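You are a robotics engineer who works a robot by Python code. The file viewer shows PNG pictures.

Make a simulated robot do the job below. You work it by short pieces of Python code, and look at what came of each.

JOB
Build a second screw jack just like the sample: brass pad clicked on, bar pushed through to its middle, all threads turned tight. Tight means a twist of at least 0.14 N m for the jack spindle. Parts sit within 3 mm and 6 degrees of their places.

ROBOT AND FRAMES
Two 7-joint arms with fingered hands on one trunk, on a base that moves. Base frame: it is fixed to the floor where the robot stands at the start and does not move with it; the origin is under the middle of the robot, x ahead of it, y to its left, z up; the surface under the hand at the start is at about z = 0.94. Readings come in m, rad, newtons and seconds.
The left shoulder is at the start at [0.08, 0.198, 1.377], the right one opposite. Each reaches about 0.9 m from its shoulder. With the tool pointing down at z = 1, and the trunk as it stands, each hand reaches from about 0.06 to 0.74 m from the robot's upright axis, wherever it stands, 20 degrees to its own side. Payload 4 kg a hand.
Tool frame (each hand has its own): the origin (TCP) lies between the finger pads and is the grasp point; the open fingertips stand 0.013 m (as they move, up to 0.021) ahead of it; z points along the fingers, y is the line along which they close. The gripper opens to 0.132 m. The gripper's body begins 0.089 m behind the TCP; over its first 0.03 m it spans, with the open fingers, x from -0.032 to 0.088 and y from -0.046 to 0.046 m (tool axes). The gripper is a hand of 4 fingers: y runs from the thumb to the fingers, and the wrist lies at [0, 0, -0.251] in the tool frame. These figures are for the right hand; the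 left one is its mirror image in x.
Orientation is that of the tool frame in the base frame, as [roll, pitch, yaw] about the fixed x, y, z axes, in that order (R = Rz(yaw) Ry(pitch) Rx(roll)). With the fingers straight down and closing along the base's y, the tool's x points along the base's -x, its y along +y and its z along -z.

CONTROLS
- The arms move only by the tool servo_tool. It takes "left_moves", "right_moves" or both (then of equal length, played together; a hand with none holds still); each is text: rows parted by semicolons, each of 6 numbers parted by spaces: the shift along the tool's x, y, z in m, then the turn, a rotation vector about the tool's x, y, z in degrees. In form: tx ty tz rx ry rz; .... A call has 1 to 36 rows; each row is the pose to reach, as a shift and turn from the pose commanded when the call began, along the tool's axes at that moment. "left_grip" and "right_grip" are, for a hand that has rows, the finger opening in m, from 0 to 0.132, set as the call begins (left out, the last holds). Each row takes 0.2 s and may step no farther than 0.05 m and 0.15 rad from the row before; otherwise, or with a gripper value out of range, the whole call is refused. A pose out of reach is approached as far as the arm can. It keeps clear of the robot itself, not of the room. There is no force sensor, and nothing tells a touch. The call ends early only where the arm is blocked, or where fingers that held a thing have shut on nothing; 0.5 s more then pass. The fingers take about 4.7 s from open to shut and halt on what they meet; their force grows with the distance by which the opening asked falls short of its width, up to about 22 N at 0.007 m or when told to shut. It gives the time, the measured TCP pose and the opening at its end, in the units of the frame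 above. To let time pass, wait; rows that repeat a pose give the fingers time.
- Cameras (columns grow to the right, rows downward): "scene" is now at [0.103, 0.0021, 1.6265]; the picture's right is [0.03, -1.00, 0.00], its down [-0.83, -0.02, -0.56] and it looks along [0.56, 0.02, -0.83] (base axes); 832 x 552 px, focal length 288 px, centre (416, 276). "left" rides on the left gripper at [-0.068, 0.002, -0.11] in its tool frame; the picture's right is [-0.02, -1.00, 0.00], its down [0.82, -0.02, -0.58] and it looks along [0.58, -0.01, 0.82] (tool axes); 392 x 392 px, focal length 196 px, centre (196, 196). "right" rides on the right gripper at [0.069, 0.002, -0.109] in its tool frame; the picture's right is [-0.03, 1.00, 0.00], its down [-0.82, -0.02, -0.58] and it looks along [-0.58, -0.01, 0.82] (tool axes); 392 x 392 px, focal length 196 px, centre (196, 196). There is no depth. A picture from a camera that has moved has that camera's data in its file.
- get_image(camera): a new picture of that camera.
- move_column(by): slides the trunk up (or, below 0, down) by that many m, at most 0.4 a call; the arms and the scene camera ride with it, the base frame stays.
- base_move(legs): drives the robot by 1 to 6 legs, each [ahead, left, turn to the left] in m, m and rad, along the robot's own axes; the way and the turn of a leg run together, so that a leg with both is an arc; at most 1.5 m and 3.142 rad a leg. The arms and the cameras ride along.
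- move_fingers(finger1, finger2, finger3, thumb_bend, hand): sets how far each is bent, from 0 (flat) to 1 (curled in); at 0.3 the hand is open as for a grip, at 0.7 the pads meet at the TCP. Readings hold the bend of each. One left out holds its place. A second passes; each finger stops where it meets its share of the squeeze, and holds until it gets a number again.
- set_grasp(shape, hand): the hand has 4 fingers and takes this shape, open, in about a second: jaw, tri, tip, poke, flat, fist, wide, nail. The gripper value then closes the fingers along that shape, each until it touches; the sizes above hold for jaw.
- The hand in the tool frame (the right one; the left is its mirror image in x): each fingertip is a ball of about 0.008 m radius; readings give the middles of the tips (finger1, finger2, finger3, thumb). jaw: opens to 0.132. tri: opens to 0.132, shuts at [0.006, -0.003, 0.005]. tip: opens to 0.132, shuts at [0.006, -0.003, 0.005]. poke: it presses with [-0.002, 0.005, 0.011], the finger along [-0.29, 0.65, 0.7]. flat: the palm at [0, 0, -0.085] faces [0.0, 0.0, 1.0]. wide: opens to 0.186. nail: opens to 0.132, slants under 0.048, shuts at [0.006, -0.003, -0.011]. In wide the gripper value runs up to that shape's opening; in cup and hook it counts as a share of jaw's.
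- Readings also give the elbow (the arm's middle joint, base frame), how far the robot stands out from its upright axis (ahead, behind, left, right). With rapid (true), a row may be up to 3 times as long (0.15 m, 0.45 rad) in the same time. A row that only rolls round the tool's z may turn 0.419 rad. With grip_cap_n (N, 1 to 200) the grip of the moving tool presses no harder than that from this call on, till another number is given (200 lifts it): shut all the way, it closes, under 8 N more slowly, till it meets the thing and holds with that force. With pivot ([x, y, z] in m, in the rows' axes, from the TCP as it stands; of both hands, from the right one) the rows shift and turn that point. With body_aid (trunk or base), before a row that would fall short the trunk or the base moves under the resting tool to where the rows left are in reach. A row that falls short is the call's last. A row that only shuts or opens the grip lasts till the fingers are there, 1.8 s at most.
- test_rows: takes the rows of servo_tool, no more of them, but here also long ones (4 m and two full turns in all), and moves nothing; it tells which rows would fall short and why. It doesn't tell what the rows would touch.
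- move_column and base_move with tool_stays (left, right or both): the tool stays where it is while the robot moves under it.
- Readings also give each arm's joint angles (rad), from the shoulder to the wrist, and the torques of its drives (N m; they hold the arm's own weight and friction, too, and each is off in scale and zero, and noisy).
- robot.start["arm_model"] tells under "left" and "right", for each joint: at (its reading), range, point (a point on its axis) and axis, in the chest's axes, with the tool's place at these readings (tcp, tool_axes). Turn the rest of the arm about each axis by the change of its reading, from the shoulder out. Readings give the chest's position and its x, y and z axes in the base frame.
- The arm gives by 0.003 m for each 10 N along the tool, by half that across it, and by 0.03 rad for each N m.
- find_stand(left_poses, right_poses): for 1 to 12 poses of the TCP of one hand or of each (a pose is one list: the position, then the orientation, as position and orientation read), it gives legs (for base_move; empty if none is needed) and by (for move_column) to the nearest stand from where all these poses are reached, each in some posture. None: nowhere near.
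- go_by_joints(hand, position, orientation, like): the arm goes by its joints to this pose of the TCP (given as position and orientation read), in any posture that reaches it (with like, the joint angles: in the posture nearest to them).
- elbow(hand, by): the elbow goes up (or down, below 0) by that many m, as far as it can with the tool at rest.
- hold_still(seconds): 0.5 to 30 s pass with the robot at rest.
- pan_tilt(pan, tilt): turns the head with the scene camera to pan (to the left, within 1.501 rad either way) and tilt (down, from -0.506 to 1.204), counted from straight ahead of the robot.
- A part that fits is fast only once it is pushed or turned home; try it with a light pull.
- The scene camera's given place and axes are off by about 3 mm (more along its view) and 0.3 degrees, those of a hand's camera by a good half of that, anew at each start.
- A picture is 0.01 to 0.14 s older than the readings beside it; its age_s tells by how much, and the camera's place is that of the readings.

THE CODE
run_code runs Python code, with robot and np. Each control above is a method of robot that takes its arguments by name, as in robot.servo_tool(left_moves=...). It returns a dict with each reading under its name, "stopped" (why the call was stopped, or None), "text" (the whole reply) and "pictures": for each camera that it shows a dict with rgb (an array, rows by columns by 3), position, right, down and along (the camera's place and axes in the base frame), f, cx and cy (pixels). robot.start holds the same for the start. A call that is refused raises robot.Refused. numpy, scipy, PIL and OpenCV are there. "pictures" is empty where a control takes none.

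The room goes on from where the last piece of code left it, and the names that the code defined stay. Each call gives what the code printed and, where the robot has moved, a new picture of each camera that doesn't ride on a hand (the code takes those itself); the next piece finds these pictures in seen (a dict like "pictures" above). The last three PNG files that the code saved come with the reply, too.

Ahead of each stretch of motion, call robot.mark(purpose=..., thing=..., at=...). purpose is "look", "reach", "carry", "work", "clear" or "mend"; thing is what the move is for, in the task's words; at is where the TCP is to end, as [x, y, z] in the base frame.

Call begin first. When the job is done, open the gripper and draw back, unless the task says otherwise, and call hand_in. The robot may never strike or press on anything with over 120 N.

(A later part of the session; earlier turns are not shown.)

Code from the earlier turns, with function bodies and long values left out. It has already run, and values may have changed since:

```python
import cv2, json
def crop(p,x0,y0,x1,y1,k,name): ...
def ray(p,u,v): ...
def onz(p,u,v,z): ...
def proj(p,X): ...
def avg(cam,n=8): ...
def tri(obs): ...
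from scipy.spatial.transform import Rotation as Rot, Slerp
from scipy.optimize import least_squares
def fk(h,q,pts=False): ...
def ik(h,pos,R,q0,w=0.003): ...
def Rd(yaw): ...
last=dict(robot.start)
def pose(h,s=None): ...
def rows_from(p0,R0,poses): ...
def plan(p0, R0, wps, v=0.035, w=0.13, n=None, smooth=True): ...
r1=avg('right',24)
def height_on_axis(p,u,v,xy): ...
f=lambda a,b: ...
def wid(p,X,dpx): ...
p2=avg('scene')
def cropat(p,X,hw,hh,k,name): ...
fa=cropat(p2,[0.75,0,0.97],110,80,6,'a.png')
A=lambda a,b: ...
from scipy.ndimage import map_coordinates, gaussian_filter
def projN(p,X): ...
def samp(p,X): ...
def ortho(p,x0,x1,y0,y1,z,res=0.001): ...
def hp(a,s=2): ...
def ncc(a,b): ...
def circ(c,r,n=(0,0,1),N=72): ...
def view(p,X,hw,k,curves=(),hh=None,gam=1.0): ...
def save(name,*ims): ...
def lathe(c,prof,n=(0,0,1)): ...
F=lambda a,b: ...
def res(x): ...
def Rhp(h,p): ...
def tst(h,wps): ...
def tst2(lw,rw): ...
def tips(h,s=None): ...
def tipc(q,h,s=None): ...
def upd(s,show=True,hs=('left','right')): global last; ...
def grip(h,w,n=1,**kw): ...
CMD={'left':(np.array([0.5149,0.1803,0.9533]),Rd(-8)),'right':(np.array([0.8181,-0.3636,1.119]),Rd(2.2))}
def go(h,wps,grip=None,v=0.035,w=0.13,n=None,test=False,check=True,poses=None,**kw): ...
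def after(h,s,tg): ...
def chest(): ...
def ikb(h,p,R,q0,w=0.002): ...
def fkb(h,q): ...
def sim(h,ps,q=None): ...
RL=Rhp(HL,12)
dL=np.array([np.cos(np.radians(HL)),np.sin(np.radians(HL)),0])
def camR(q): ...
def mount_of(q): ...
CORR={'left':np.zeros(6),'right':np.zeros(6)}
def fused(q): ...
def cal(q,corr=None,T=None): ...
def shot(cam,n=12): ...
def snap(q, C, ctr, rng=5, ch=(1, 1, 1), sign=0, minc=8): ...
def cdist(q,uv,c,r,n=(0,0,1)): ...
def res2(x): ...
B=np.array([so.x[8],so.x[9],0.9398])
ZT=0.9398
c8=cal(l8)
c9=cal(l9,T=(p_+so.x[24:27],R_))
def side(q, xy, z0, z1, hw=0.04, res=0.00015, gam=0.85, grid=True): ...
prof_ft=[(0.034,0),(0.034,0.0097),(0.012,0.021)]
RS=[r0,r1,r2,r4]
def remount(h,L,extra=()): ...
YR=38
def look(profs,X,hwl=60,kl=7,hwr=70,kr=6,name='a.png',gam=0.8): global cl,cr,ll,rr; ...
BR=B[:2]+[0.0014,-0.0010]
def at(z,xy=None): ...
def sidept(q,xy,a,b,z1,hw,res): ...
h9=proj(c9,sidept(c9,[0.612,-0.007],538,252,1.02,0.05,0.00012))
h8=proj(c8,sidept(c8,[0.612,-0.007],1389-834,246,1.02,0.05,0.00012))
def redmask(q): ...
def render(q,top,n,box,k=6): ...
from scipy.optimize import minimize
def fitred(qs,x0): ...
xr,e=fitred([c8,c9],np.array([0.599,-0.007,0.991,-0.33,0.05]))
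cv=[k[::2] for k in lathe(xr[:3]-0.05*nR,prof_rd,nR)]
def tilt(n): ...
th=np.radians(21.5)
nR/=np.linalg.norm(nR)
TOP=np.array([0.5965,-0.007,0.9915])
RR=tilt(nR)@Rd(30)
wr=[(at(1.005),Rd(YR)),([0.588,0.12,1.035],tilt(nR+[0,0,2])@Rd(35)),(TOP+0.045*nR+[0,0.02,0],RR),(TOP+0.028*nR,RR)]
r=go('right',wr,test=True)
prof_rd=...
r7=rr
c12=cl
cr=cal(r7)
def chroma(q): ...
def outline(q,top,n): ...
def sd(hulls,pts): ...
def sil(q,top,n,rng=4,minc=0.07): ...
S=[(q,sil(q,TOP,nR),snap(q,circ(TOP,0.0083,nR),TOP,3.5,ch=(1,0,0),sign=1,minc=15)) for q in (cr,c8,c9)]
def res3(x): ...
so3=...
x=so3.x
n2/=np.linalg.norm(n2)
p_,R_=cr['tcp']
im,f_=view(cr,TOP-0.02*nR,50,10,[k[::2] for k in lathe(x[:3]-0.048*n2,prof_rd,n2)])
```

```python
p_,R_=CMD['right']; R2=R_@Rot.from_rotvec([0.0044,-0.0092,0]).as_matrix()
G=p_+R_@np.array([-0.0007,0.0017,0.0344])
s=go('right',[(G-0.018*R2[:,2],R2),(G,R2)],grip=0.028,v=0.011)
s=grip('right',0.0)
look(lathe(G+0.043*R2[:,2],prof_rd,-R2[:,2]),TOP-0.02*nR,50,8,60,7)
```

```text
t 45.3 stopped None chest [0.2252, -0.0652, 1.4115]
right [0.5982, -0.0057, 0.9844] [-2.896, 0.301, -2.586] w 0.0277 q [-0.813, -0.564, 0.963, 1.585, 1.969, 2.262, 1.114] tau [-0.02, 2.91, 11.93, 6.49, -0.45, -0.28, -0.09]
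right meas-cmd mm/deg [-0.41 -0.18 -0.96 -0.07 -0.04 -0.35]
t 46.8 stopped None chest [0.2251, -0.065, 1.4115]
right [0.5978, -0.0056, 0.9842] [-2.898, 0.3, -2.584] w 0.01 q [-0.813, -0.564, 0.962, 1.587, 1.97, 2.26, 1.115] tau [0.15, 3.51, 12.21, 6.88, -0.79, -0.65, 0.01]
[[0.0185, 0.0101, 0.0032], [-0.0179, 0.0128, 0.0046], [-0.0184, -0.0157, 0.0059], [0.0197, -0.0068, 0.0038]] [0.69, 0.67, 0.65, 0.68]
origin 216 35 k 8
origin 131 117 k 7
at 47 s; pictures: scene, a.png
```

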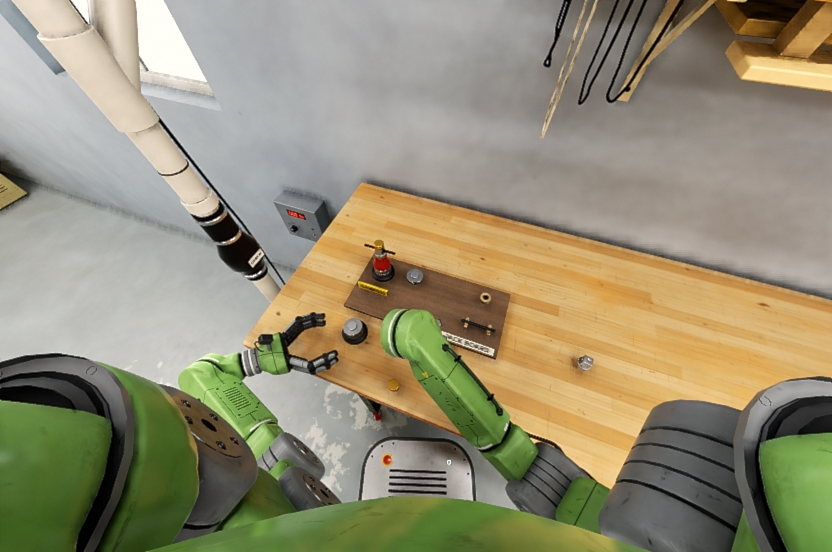

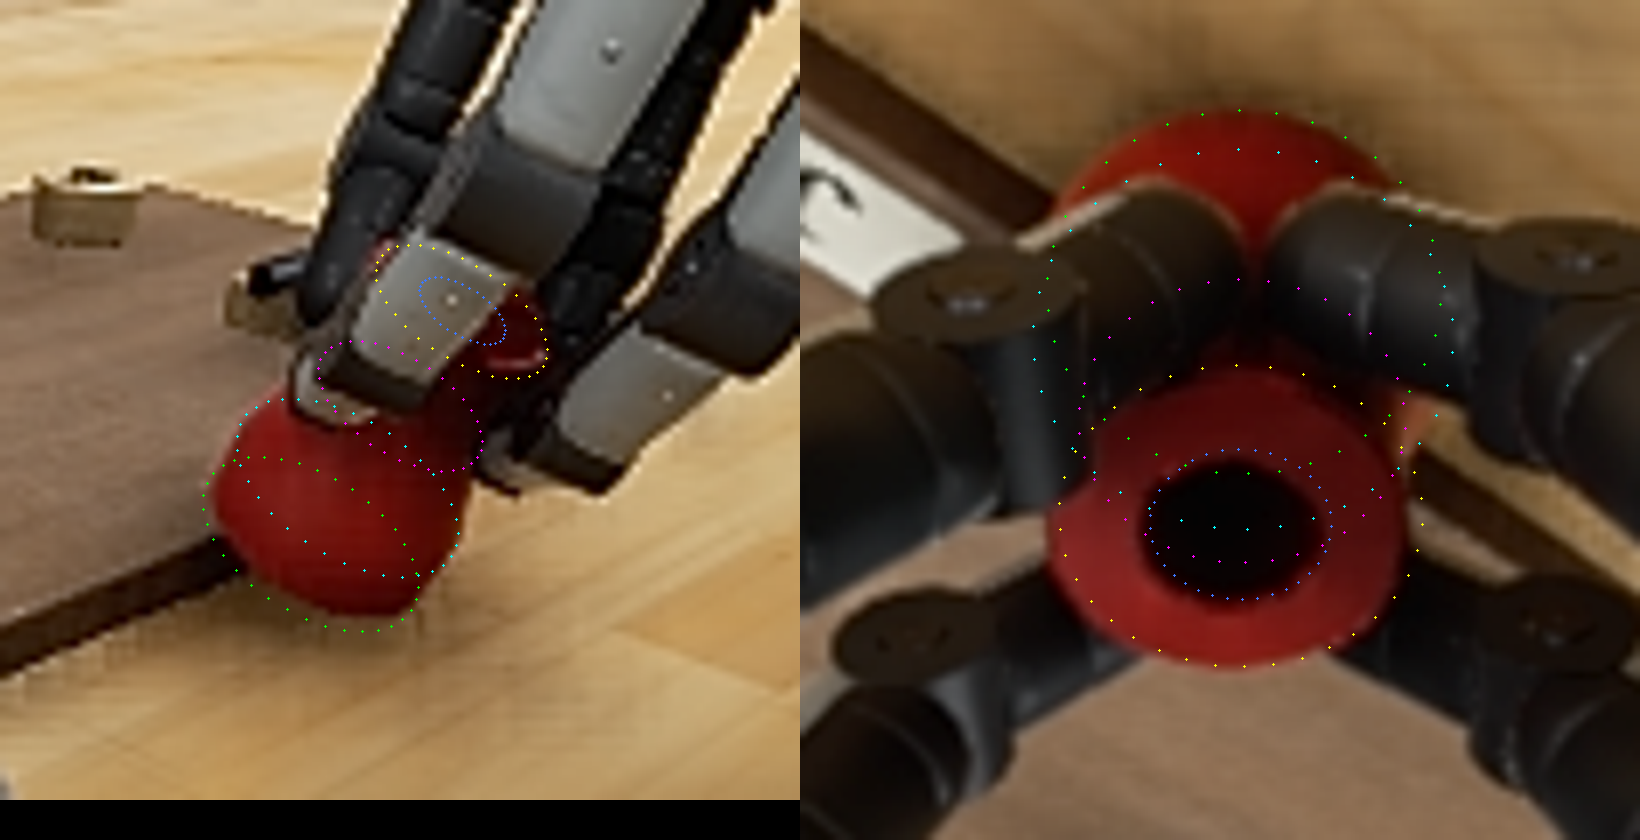

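```python
robot.mark(purpose='carry',thing='red jack body',at=list(at(1.023)))
s=go('right',[(G+[-0.004,0.001,0.025],R2),([0.592,0.05,1.05],tilt(nR+[0,0,1])@Rd(34)),(at(1.055)+[0,-0.03,0],Rd(YR)),(at(1.05),Rd(YR)),(at(1.038),Rd(YR))],v=0.018,w=0.08)
print(last['right_fingertips'])
B2=np.array([BR[0]-0.0005,BR[1]+0.001,ZT]); prof_sp=[(0.024,0),(0.024,0.0255),(0.012,0.033)]
look(lathe(B2+[0,0,0.014],prof_sp)+lathe(at(1.038-0.043,B2),prof_rd),B+[0,0,0.055])
save('b.png',side(cl,B,0.92,1.05,0.045,0.00012),side(c12,B,0.92,1.05,0.045,0.00012))
```

```text
t 50.3 stopped None chest [0.2252, -0.0632, 1.4087]
right [0.5907, 0.1805, 1.0374] [-3.139, 0.0, -2.475] w 0.0077 q [-0.859, 0.169, 0.988, 0.794, 2.119, 2.545, 0.923] tau [-0.29, 12.14, 17.02, 7.13, -0.01, -0.06, 0.09]
right meas-cmd mm/deg [ 0.12  0.64 -0.6  -0.12 -0.09  0.19]
[[0.0179, 0.0068, 0.0031], [-0.018, 0.0097, 0.0042], [-0.0187, -0.0167, 0.0067], [0.0202, 0.0003, -0.0007]]
origin 134 58 k 7
origin 126 89 k 6
at 50 s; pictures: scene, a.png, b.png
```

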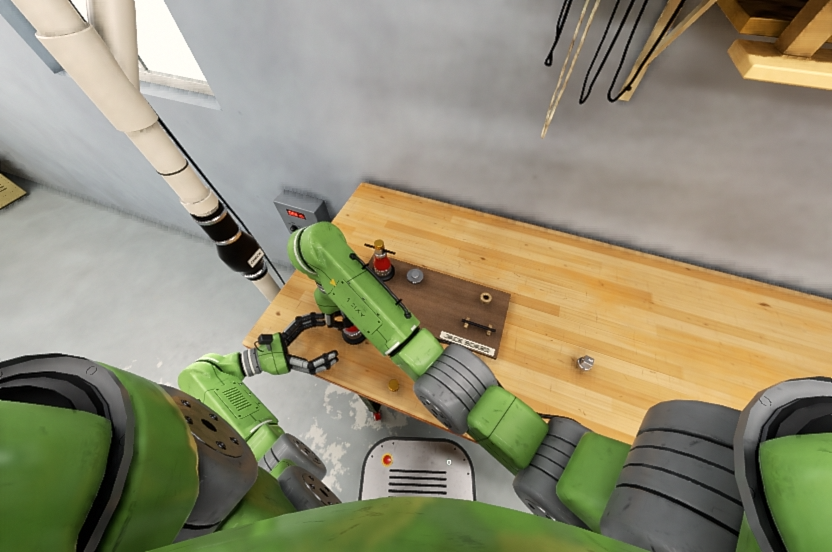

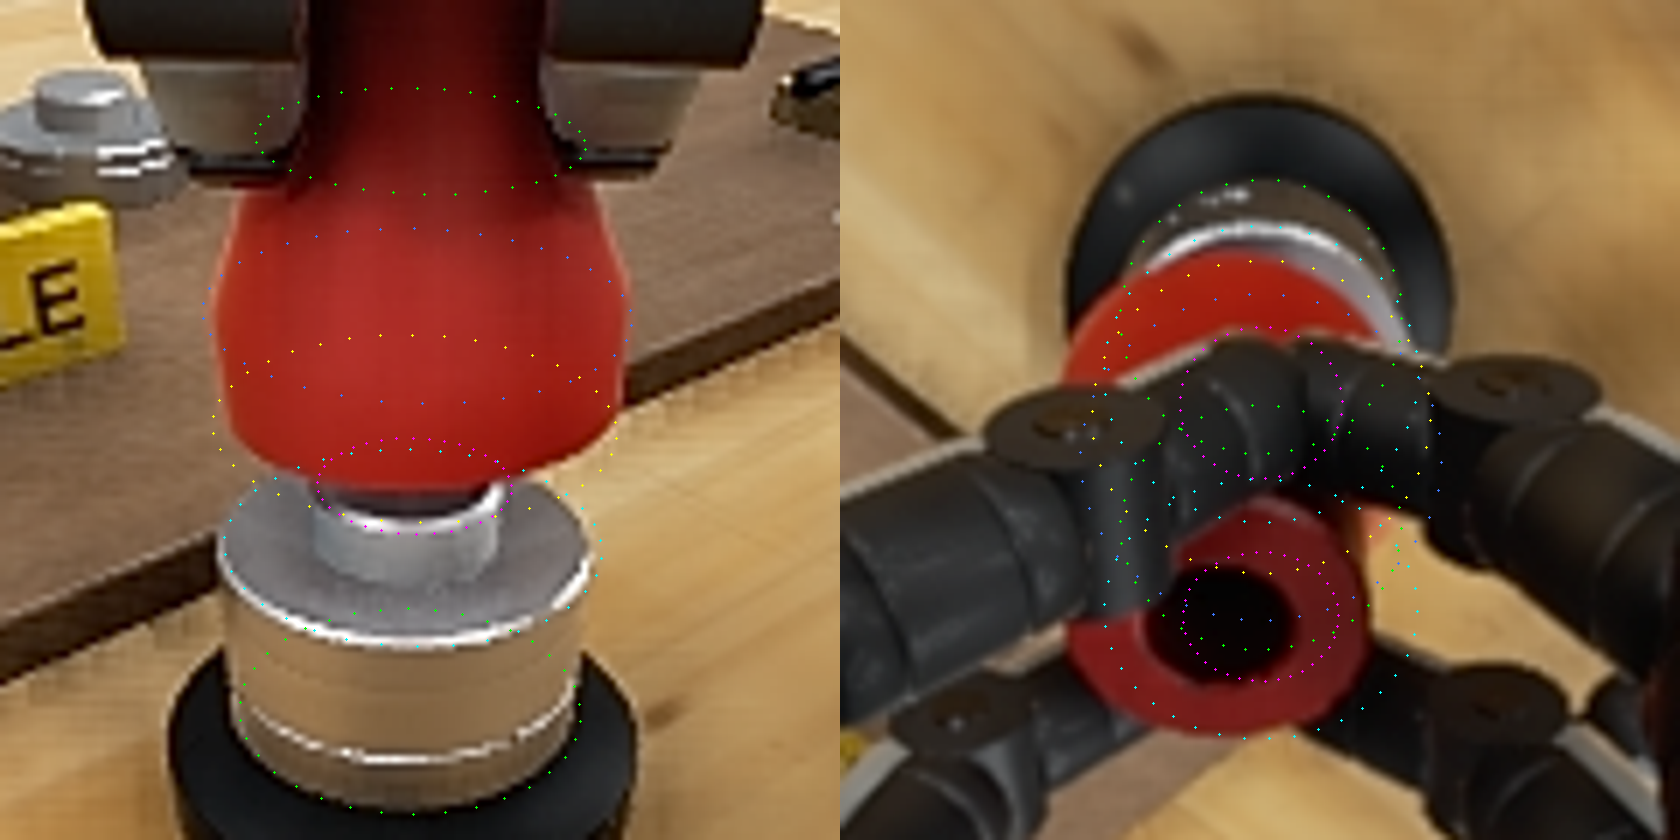

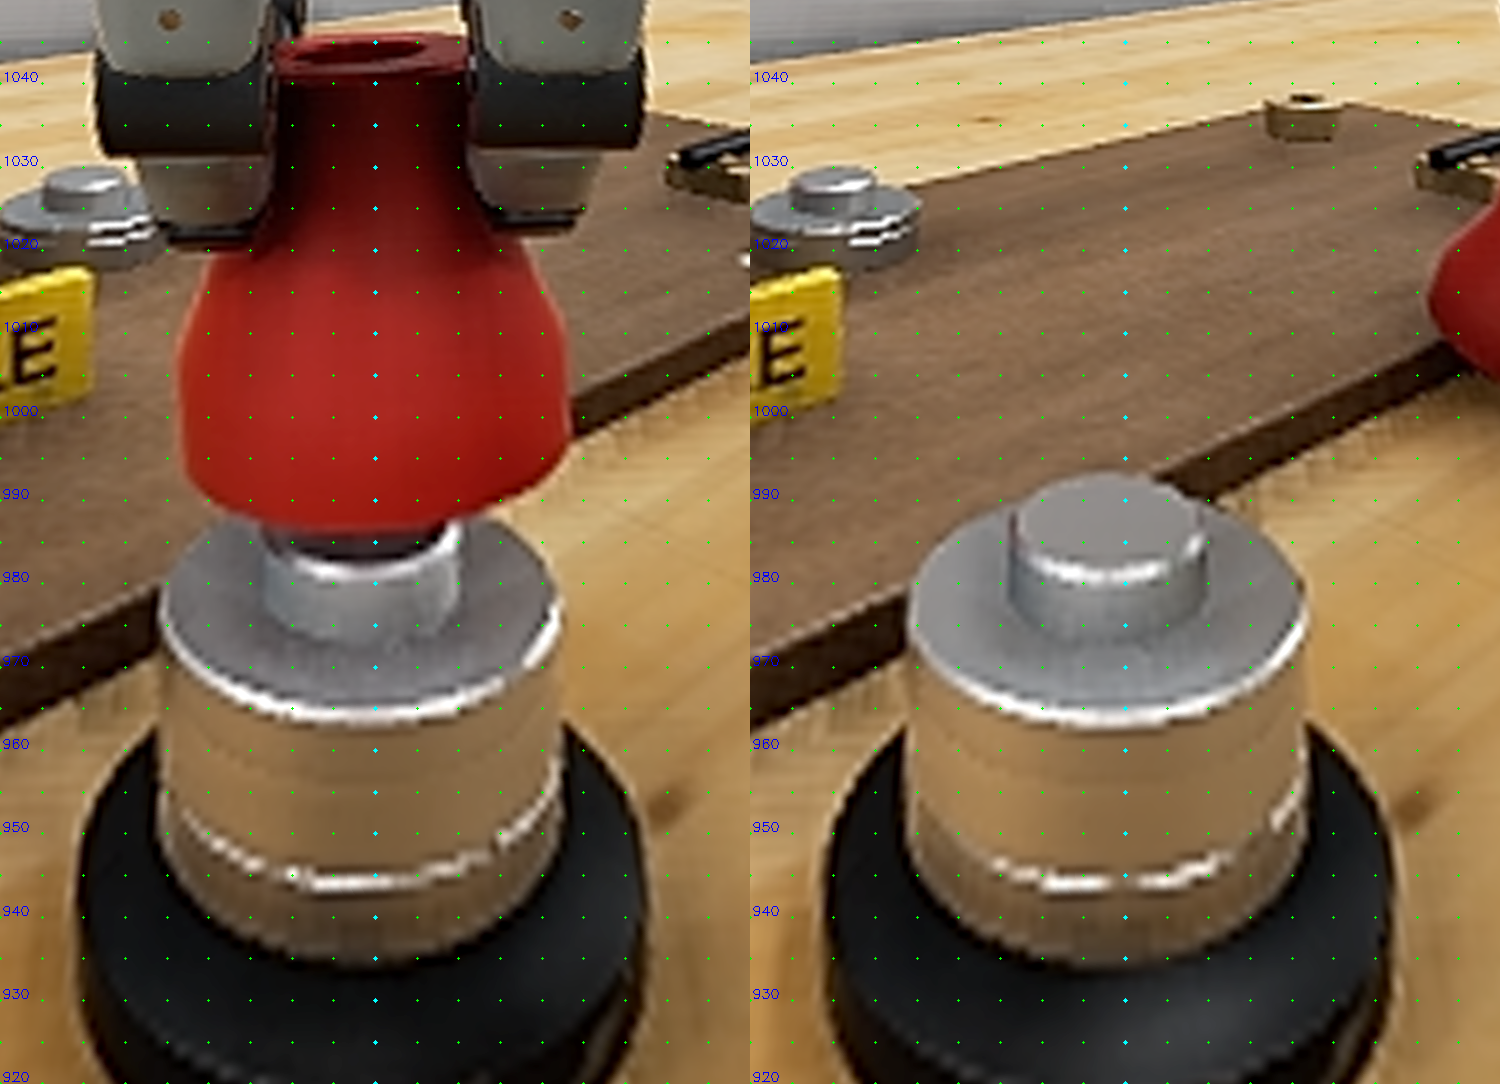

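```python
def numjac(f,steps): return lambda x:np.array([(np.array(f(x+d))-np.array(f(x-d)))/(2*np.abs(d).sum()) for d in np.diag(steps)]).T
def fit_red(top,n,qs,it=2):
    for _ in range(it):
        S=[]
        for q in qs:
            pts=sil(q,top,n)
            # keep only points whose outside is not a dark finger
            ctr=proj(q,np.array(top)-0.027*np.array(n)); d=pts-ctr; d/=np.linalg.norm(d,axis=1)[:,None]
            keep=np.abs(sd(outline(q,top,n),pts))<(3 if _==0 else 1.2)
            hl=snap(q,circ(top,0.0085,n),top,2.5,ch=(1,-1,0),sign=1,minc=6) if q['cam']=='right' else np.zeros((0,2))
            S.append((q,pts[keep],hl.reshape(-1,2)))
        def f(x):
            nn=np.array([x[3],x[4],1]); out=[]
            for q,pts,hl in S:
                out+=list(sd(outline(q,x[:3],nn),pts)/0.4)+(list(cdist(q,hl,x[:3],0.0085,nn)/0.0004) if len(hl) else [])
            return out
        r=least_squares(f,np.r_[top,n[0]/n[2],n[1]/n[2]],loss='cauchy',x_scale=[.001]*3+[.02]*2,jac=numjac(f,[1e-4]*3+[3e-3]*2),max_nfev=15)
        top=r.x[:3]; n=np.array([r.x[3],r.x[4],1]); n/=np.linalg.norm(n)
    return top,n
look([],B+[0,0,0.055])
ey=Rd(YR)[:,1]; ex=Rd(YR)[:,0]
tp,nn=fit_red(at(1.0445,B2)-0.0046*ey-0.0005*ex,np.array([0,0,1.])-0.035*ex,[cl,cr])
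print(tp.round(4),nn.round(3),'bottom',(tp-0.048*nn).round(4))
B2=B2+ex*(-0.0009)+ey*(-0.0002)
cv=[k[::2] for k in lathe(B2+[0,0,0.014],prof_sp)+lathe(tp-0.048*nn,prof_rd,nn)+lathe(B2,prof_ft[:2])]
save('a.png',view(cl,B+[0,0,0.06],70,6,cv,gam=0.8)[0],view(cr,B+[0,0,0.055],70,6,cv,gam=0.8)[0]); print(B2)
```

```text
origin 134 58 k 7
origin 126 89 k 6
[0.5941 0.1776 1.0427] [0.052 0.025 0.998] bottom [0.5916 0.1764 0.9948]
origin 124 42 k 6
origin 126 89 k 6
[0.59091052 0.18125986 0.9398    ]
at 50 s; pictures: a.png
```

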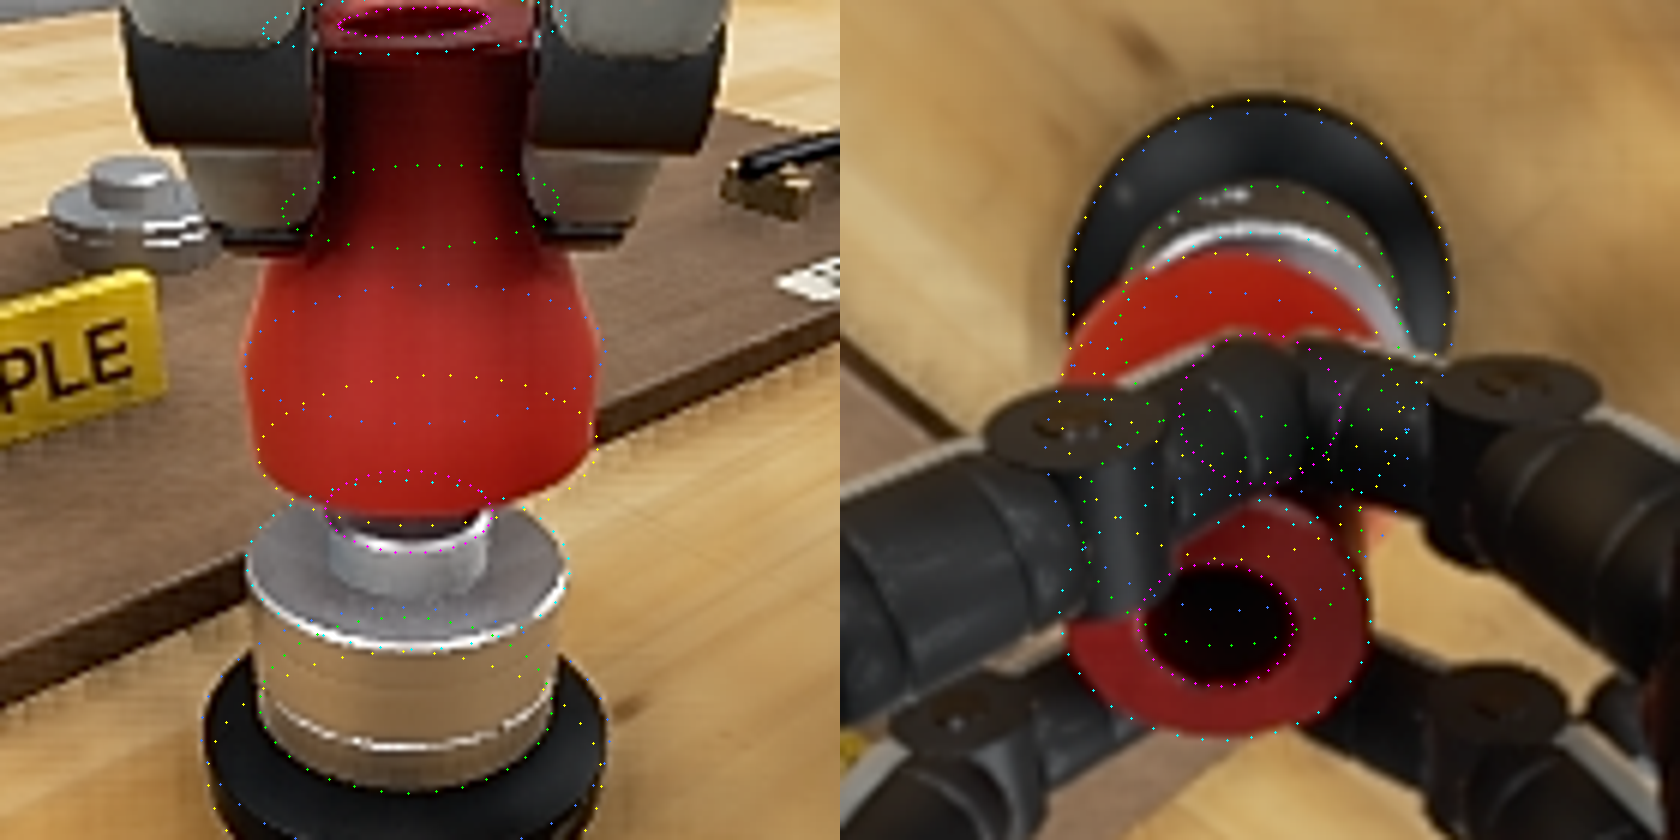

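```python
B2=np.array([0.5913,0.1812,ZT])
bt=tp-0.048*nn; p_,R_=CMD['right']; Rc=tilt(nn).T
def red_pose(zb): return (at(zb,B2)+Rc@(p_-bt),Rc@R_)
mid=plan(p_,R_,[red_pose(0.992)],n=3)
s=go('right',None,poses=mid+[red_pose(z) for z in (0.9895,0.987,0.9845,0.982,0.9795)])
print(last['right_fingertips'])
look(lathe(B2+[0,0,0.014],prof_sp)+lathe(at(0.9795,B2),prof_rd),B+[0,0,0.055])
save('b.png',side(cl,B2,0.92,1.05,0.045,0.00012),side(c12,B2,0.92,1.05,0.045,0.00012))
```

```text
t 52.8 stopped None chest [0.2252, -0.0631, 1.4087]
right [0.5868, 0.1836, 1.0228] [-3.128, 0.053, -2.476] w 0.0077 q [-0.885, 0.131, 0.934, 0.892, 2.154, 2.457, 1.005] tau [-1.31, 11.73, 17.1, 7.12, 0.07, 0.13, 0.02]
right meas-cmd mm/deg [-1.23  0.03  0.13 -0.15  0.1   0.11]
[[0.0179, 0.0068, 0.0031], [-0.018, 0.0097, 0.0042], [-0.0187, -0.0167, 0.0067], [0.0198, 0.0, 0.0003]]
origin 134 58 k 7
origin 121 96 k 6
at 53 s; pictures: scene, a.png, b.png
```

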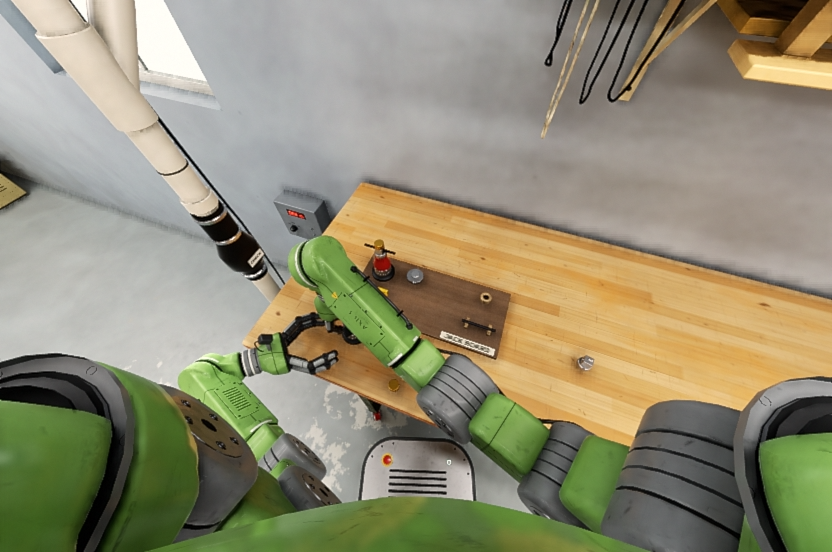

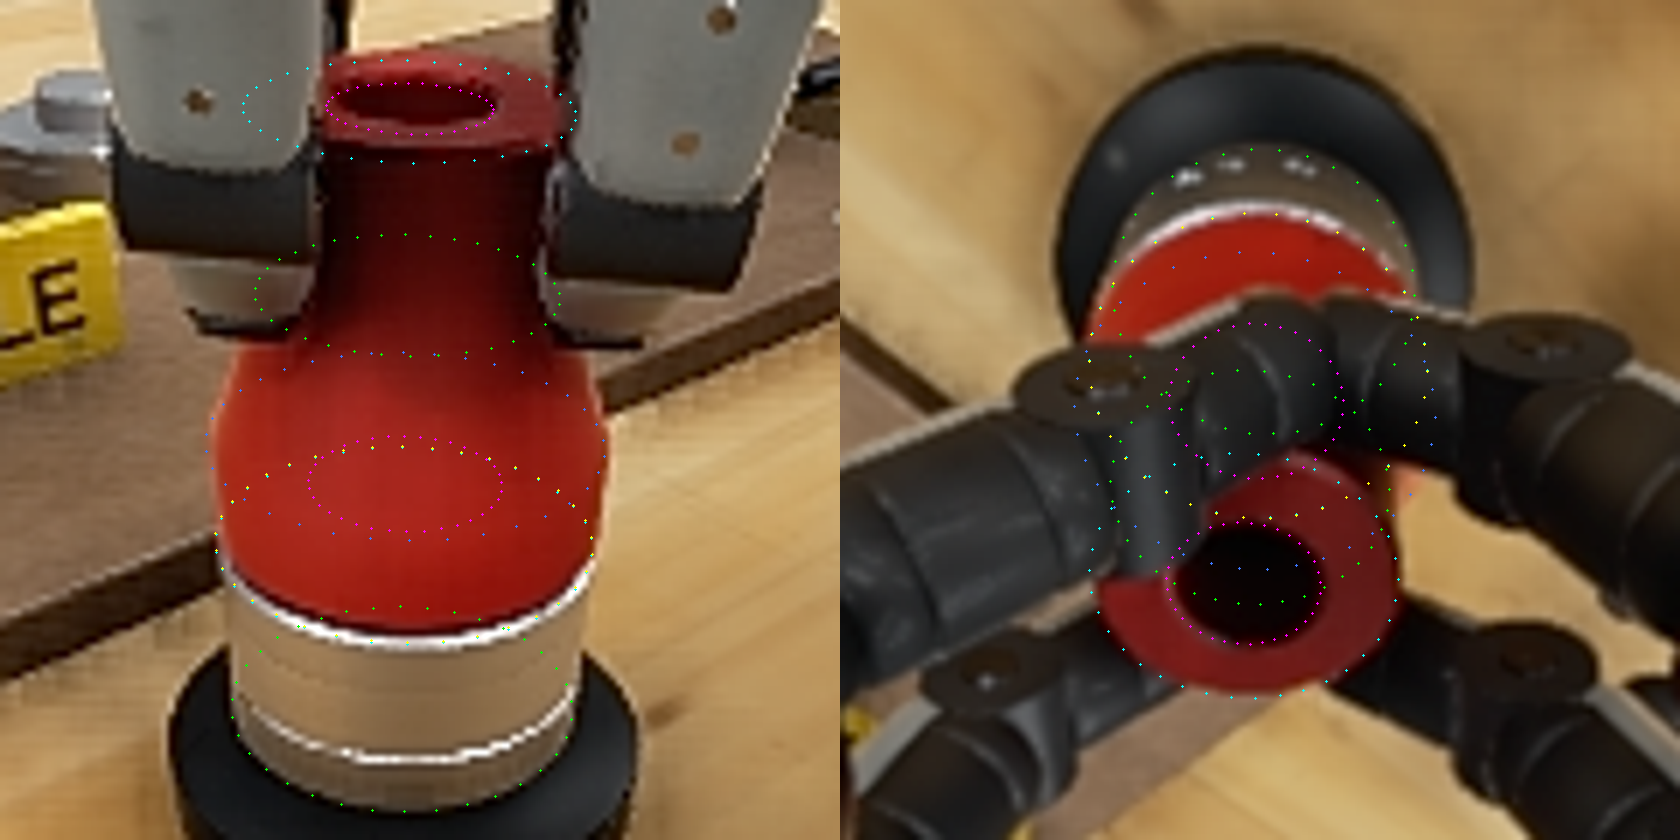

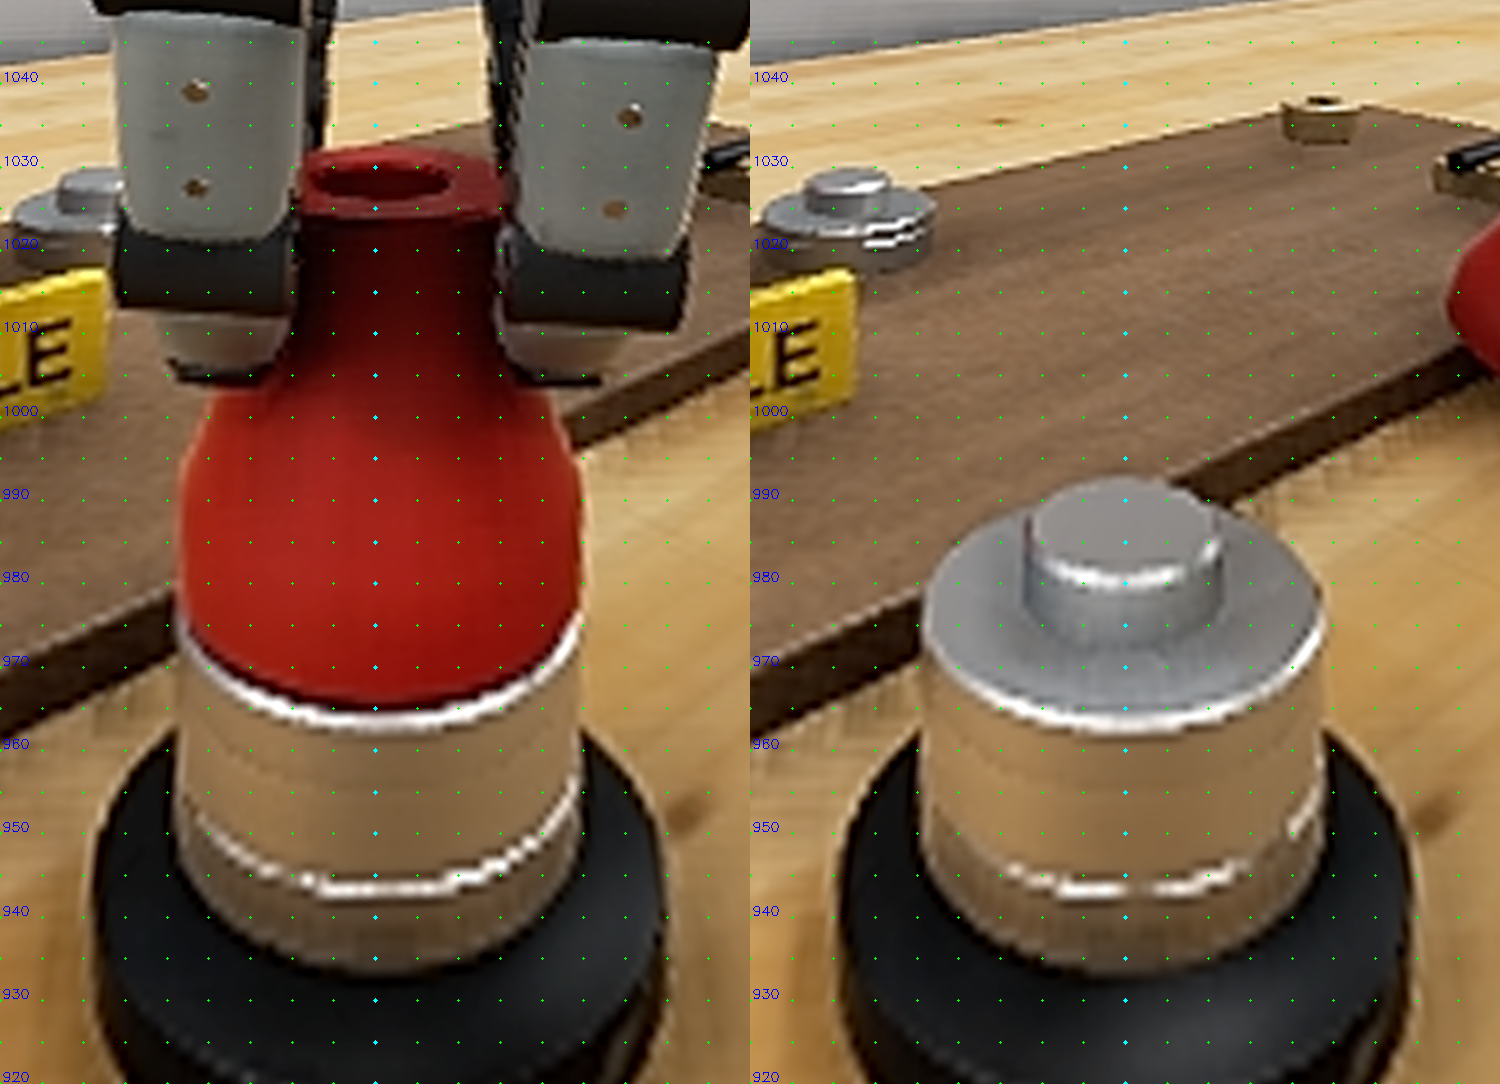

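```python
robot.mark(purpose='work',thing='red jack body, press onto the spacer',at=list(red_pose(0.974)[0]))
s=go('right',None,poses=[red_pose(z) for z in (0.9775,0.9755,0.974)])
look([],B+[0,0,0.055]); cA=cl
robot.mark(purpose='clear',thing='red jack body',at=list(red_pose(0.978)[0]))
s=go('right',None,poses=[red_pose(z) for z in (0.977,0.9785,0.9785,0.9785,0.979)],grip=0.036)
print(last['right_fingertips'])
look(lathe(B2+[0,0,0.014],prof_sp)+lathe(at(0.9795,B2),prof_rd),B+[0,0,0.055])
save('b.png',side(cA,B2,0.92,1.05,0.045,0.00012),side(cl,B2,0.92,1.05,0.045,0.00012))
p5=avg('scene'); save('c.png',view(p5,[0.623,-0.396,0.96],20,20,[k[::3] for k in lathe([0.623,-0.396,ZT],[(0.008,0),(0.016,0.012),(0.016,0.024),(0.004,0.052)])])[0],view(cal(r1),[0.623,-0.396,0.96],25,16,[k[::3] for k in lathe([0.623,-0.396,ZT],[(0.008,0),(0.016,0.012),(0.016,0.024),(0.004,0.052)])])[0])
```

```text
t 53.4 stopped None chest [0.2249, -0.0632, 1.4088]
right [0.5857, 0.1842, 1.0206] [-3.128, 0.056, -2.475] w 0.0077 q [-0.885, 0.131, 0.923, 0.897, 2.161, 2.447, 1.012] tau [-1.52, 9.83, 14.09, 6.38, 0.22, 0.09, 0.03]
right meas-cmd mm/deg [-2.33  0.63  3.43 -0.05 -0.03  0.17]
origin 134 58 k 7
origin 120 99 k 6
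t 54.5 stopped None chest [0.2259, -0.064, 1.4109]
right [0.5862, 0.1844, 1.0213] [-3.128, 0.053, -2.477] w 0.0363 q [-0.885, 0.134, 0.929, 0.892, 2.155, 2.454, 1.007] tau [-0.27, 10.79, 14.91, 6.04, -0.13, 0.02, -0.04]
right meas-cmd mm/deg [-1.83  0.83 -0.87 -0.15  0.1   0.05]
[[0.0179, 0.0264, 0.0062], [-0.0173, 0.0273, 0.006], [-0.0178, -0.0267, 0.0049], [0.0181, -0.0269, 0.0064]]
origin 134 58 k 7
origin 120 96 k 6
origin 562 343 k 20
origin 182 169 k 16
at 55 s; pictures: scene, a.png, b.png, c.png
```

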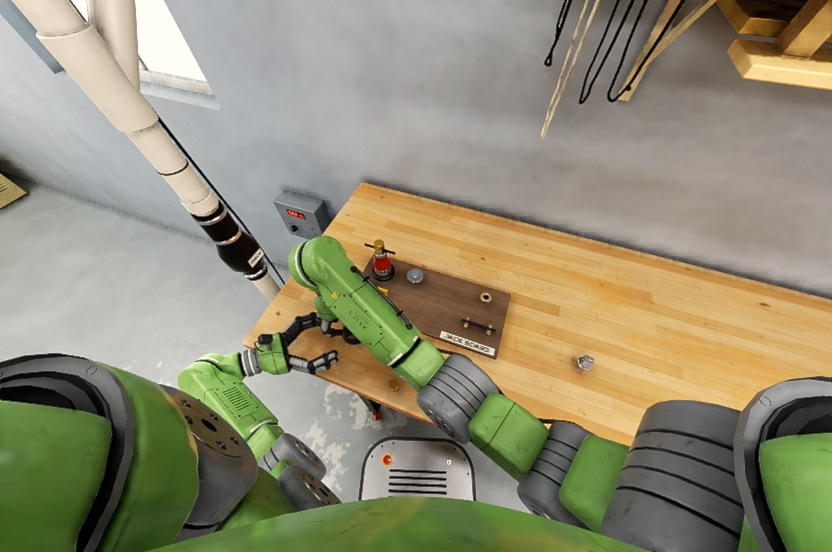

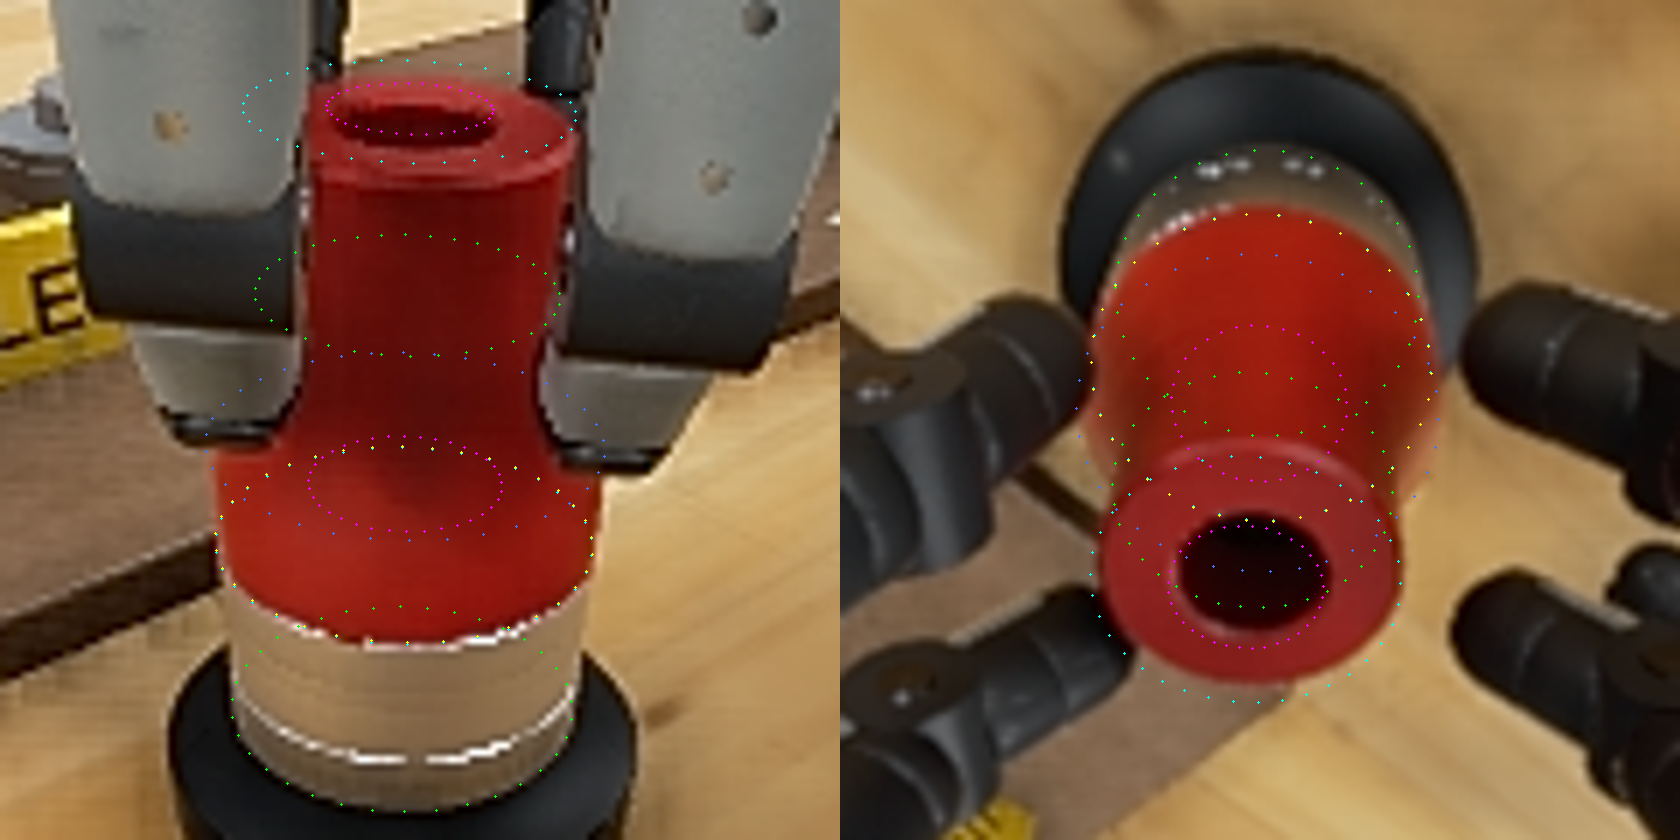

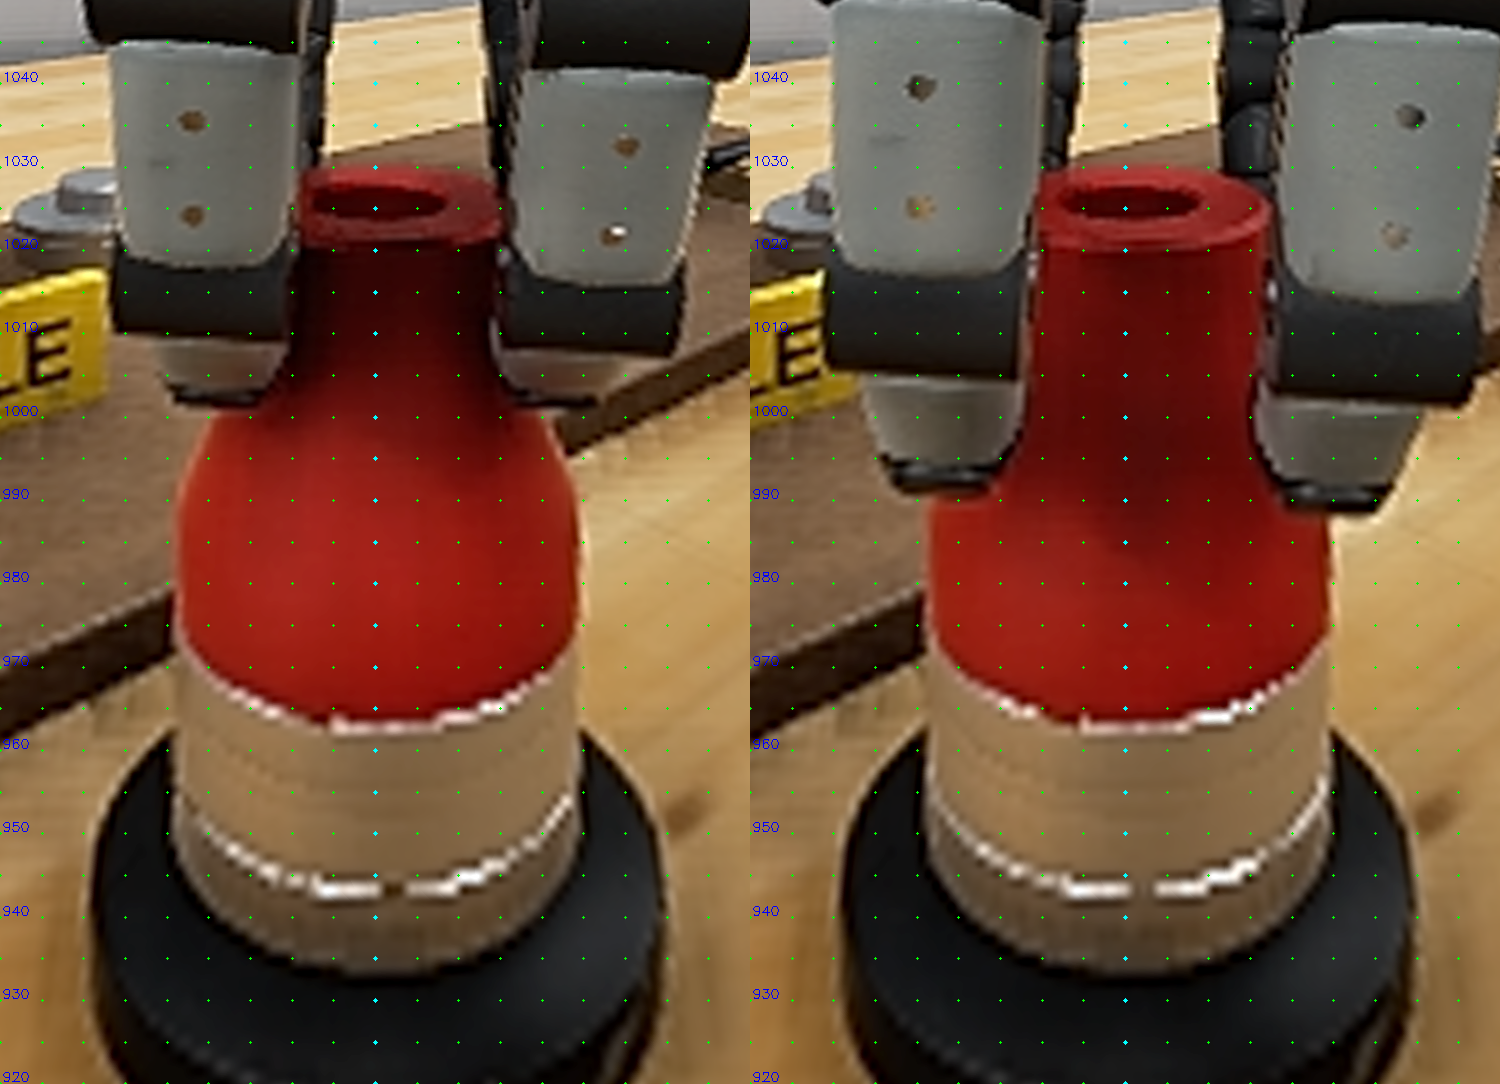

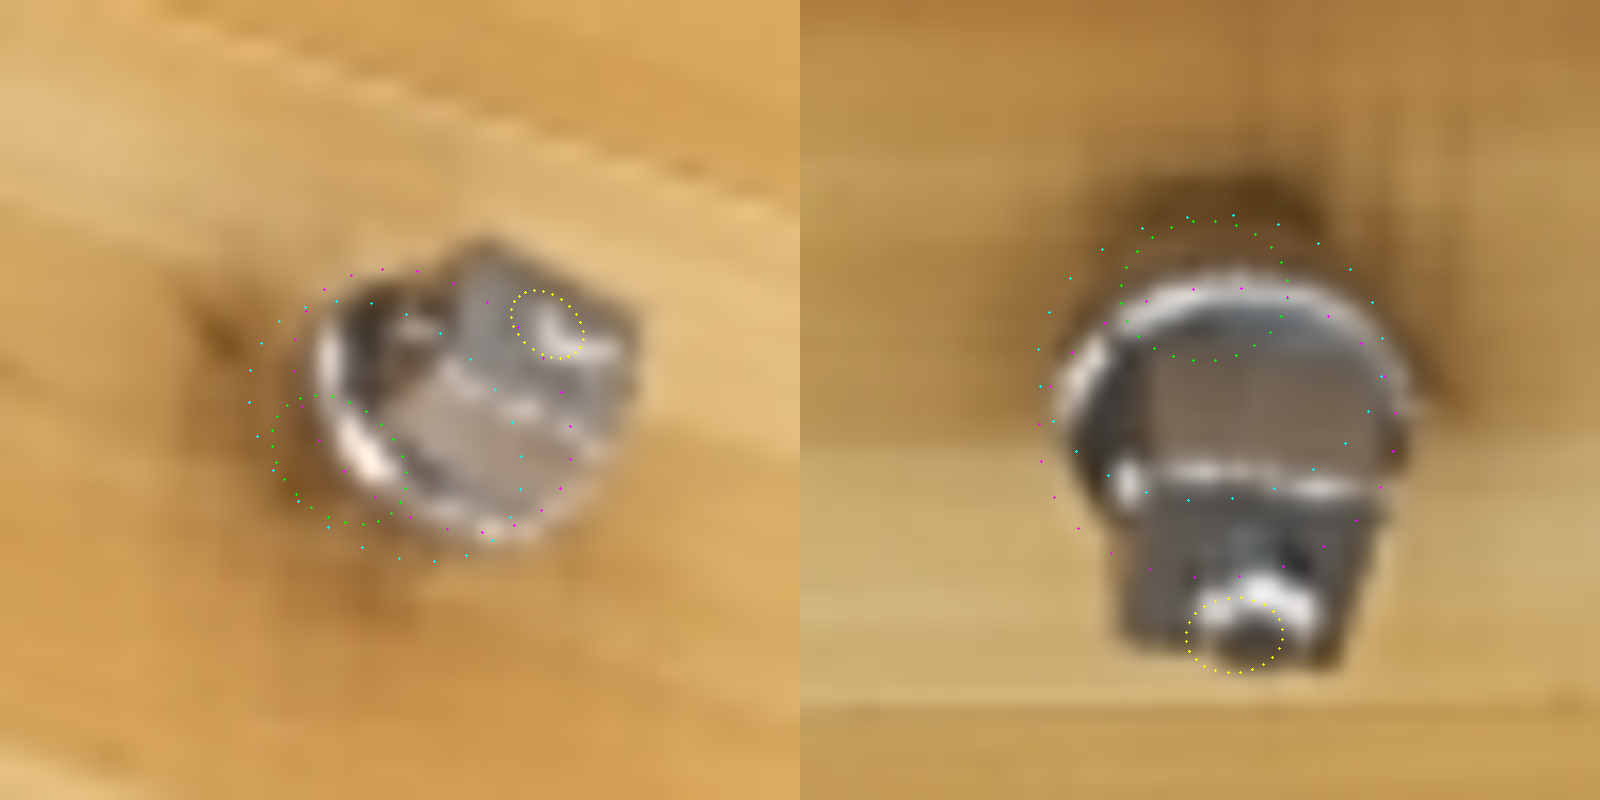

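```python
def go2(lp,rp,lg=None,rg=None,**kw):
    n=max(len(lp),len(rp)); lp=lp+[lp[-1]]*(n-len(lp)); rp=rp+[rp[-1]]*(n-len(rp))
    a=dict(left_moves=rows_from(*CMD['left'],lp),right_moves=rows_from(*CMD['right'],rp))
    r=robot.test_rows(**a)
    if 'fall short' in r['text']: raise RuntimeError(r['text'])
    if lg is not None: a['left_grip']=lg
    if rg is not None: a['right_grip']=rg
    s=upd(robot.servo_tool(**a,**kw)); after('left',s,lp[-1]); after('right',s,rp[-1]); return s
B2=np.array([0.5908,0.1813,ZT])
SN=np.array([0.6228,-0.3955,ZT]); prof_sn=[(0.008,0),(0.016,0.012),(0.016,0.023),(0.004,0.051)]
LH=at(0.983,B2)-0.006*dL
rp=plan(*CMD['right'],[(at(1.058,B2),Rd(YR)),([0.635,0.06,1.06],Rd(46)),([0.66,-0.20,1.05],Rd(66)),([SN[0]+0.005,SN[1]+0.02,1.035],Rd(80)),([SN[0],SN[1],1.012],Rd(80))],v=0.032)
lp=[CMD['left']]*7+plan(*CMD['left'],[(LH,RL)],v=0.008)
robot.mark(purpose='reach',thing='jack spindle (right hand) and jack body (left hand)',at=[SN[0],SN[1],0.964])
s=go2(lp,rp,lg=0.066)
RS.append(shot('right',2))
rr=shot('right',16); cr=cal(rr); ll=shot('left',16); cl=cal(ll)
save('a.png',view(cl,B2,196,2,[k[::2] for k in lathe(B2+[0,0,0.014],prof_sp)+lathe(at(0.978,B2),prof_rd)]+tipc(cl,'left'))[0],view(cr,SN+[0,0,0.03],49,8,[k[::2] for k in lathe(SN,prof_sn)])[0])
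```

```text
Traceback (most recent call last):
  File "code42", line 16, in <module>
    s=go2(lp,rp,lg=0.066)
  File "code42", line 6, in go2
    if 'fall short' in r['text']: raise RuntimeError(r['text'])
                                  ^^^^^^^^^^^^^^^^^^^^^^^^^^^^^
RuntimeError: right hand would fall short: row 15, 16, 17, 18, 19, 20, 21 (row 15: the arm would meet the robot's body; short by 0.009 m and 0.017 rad; another posture of the arm reaches the last pose; with body_aid the robot looks for a place from which the rows are in reach)
left fingertips at the last pose, as now bent (base frame): [[0.634, 0.211, 1.0], [0.629, 0.217, 0.965], [0.546, 0.151, 0.965], [0.551, 0.146, 1.001]]
right fingertips at the last pose, as now bent (base frame): [[0.593, -0.408, 1.005], [0.598, -0.373, 1.005], [0.651, -0.382, 1.006], [0.645, -0.417, 1.005]]
at 55 s; pictures: scene
```

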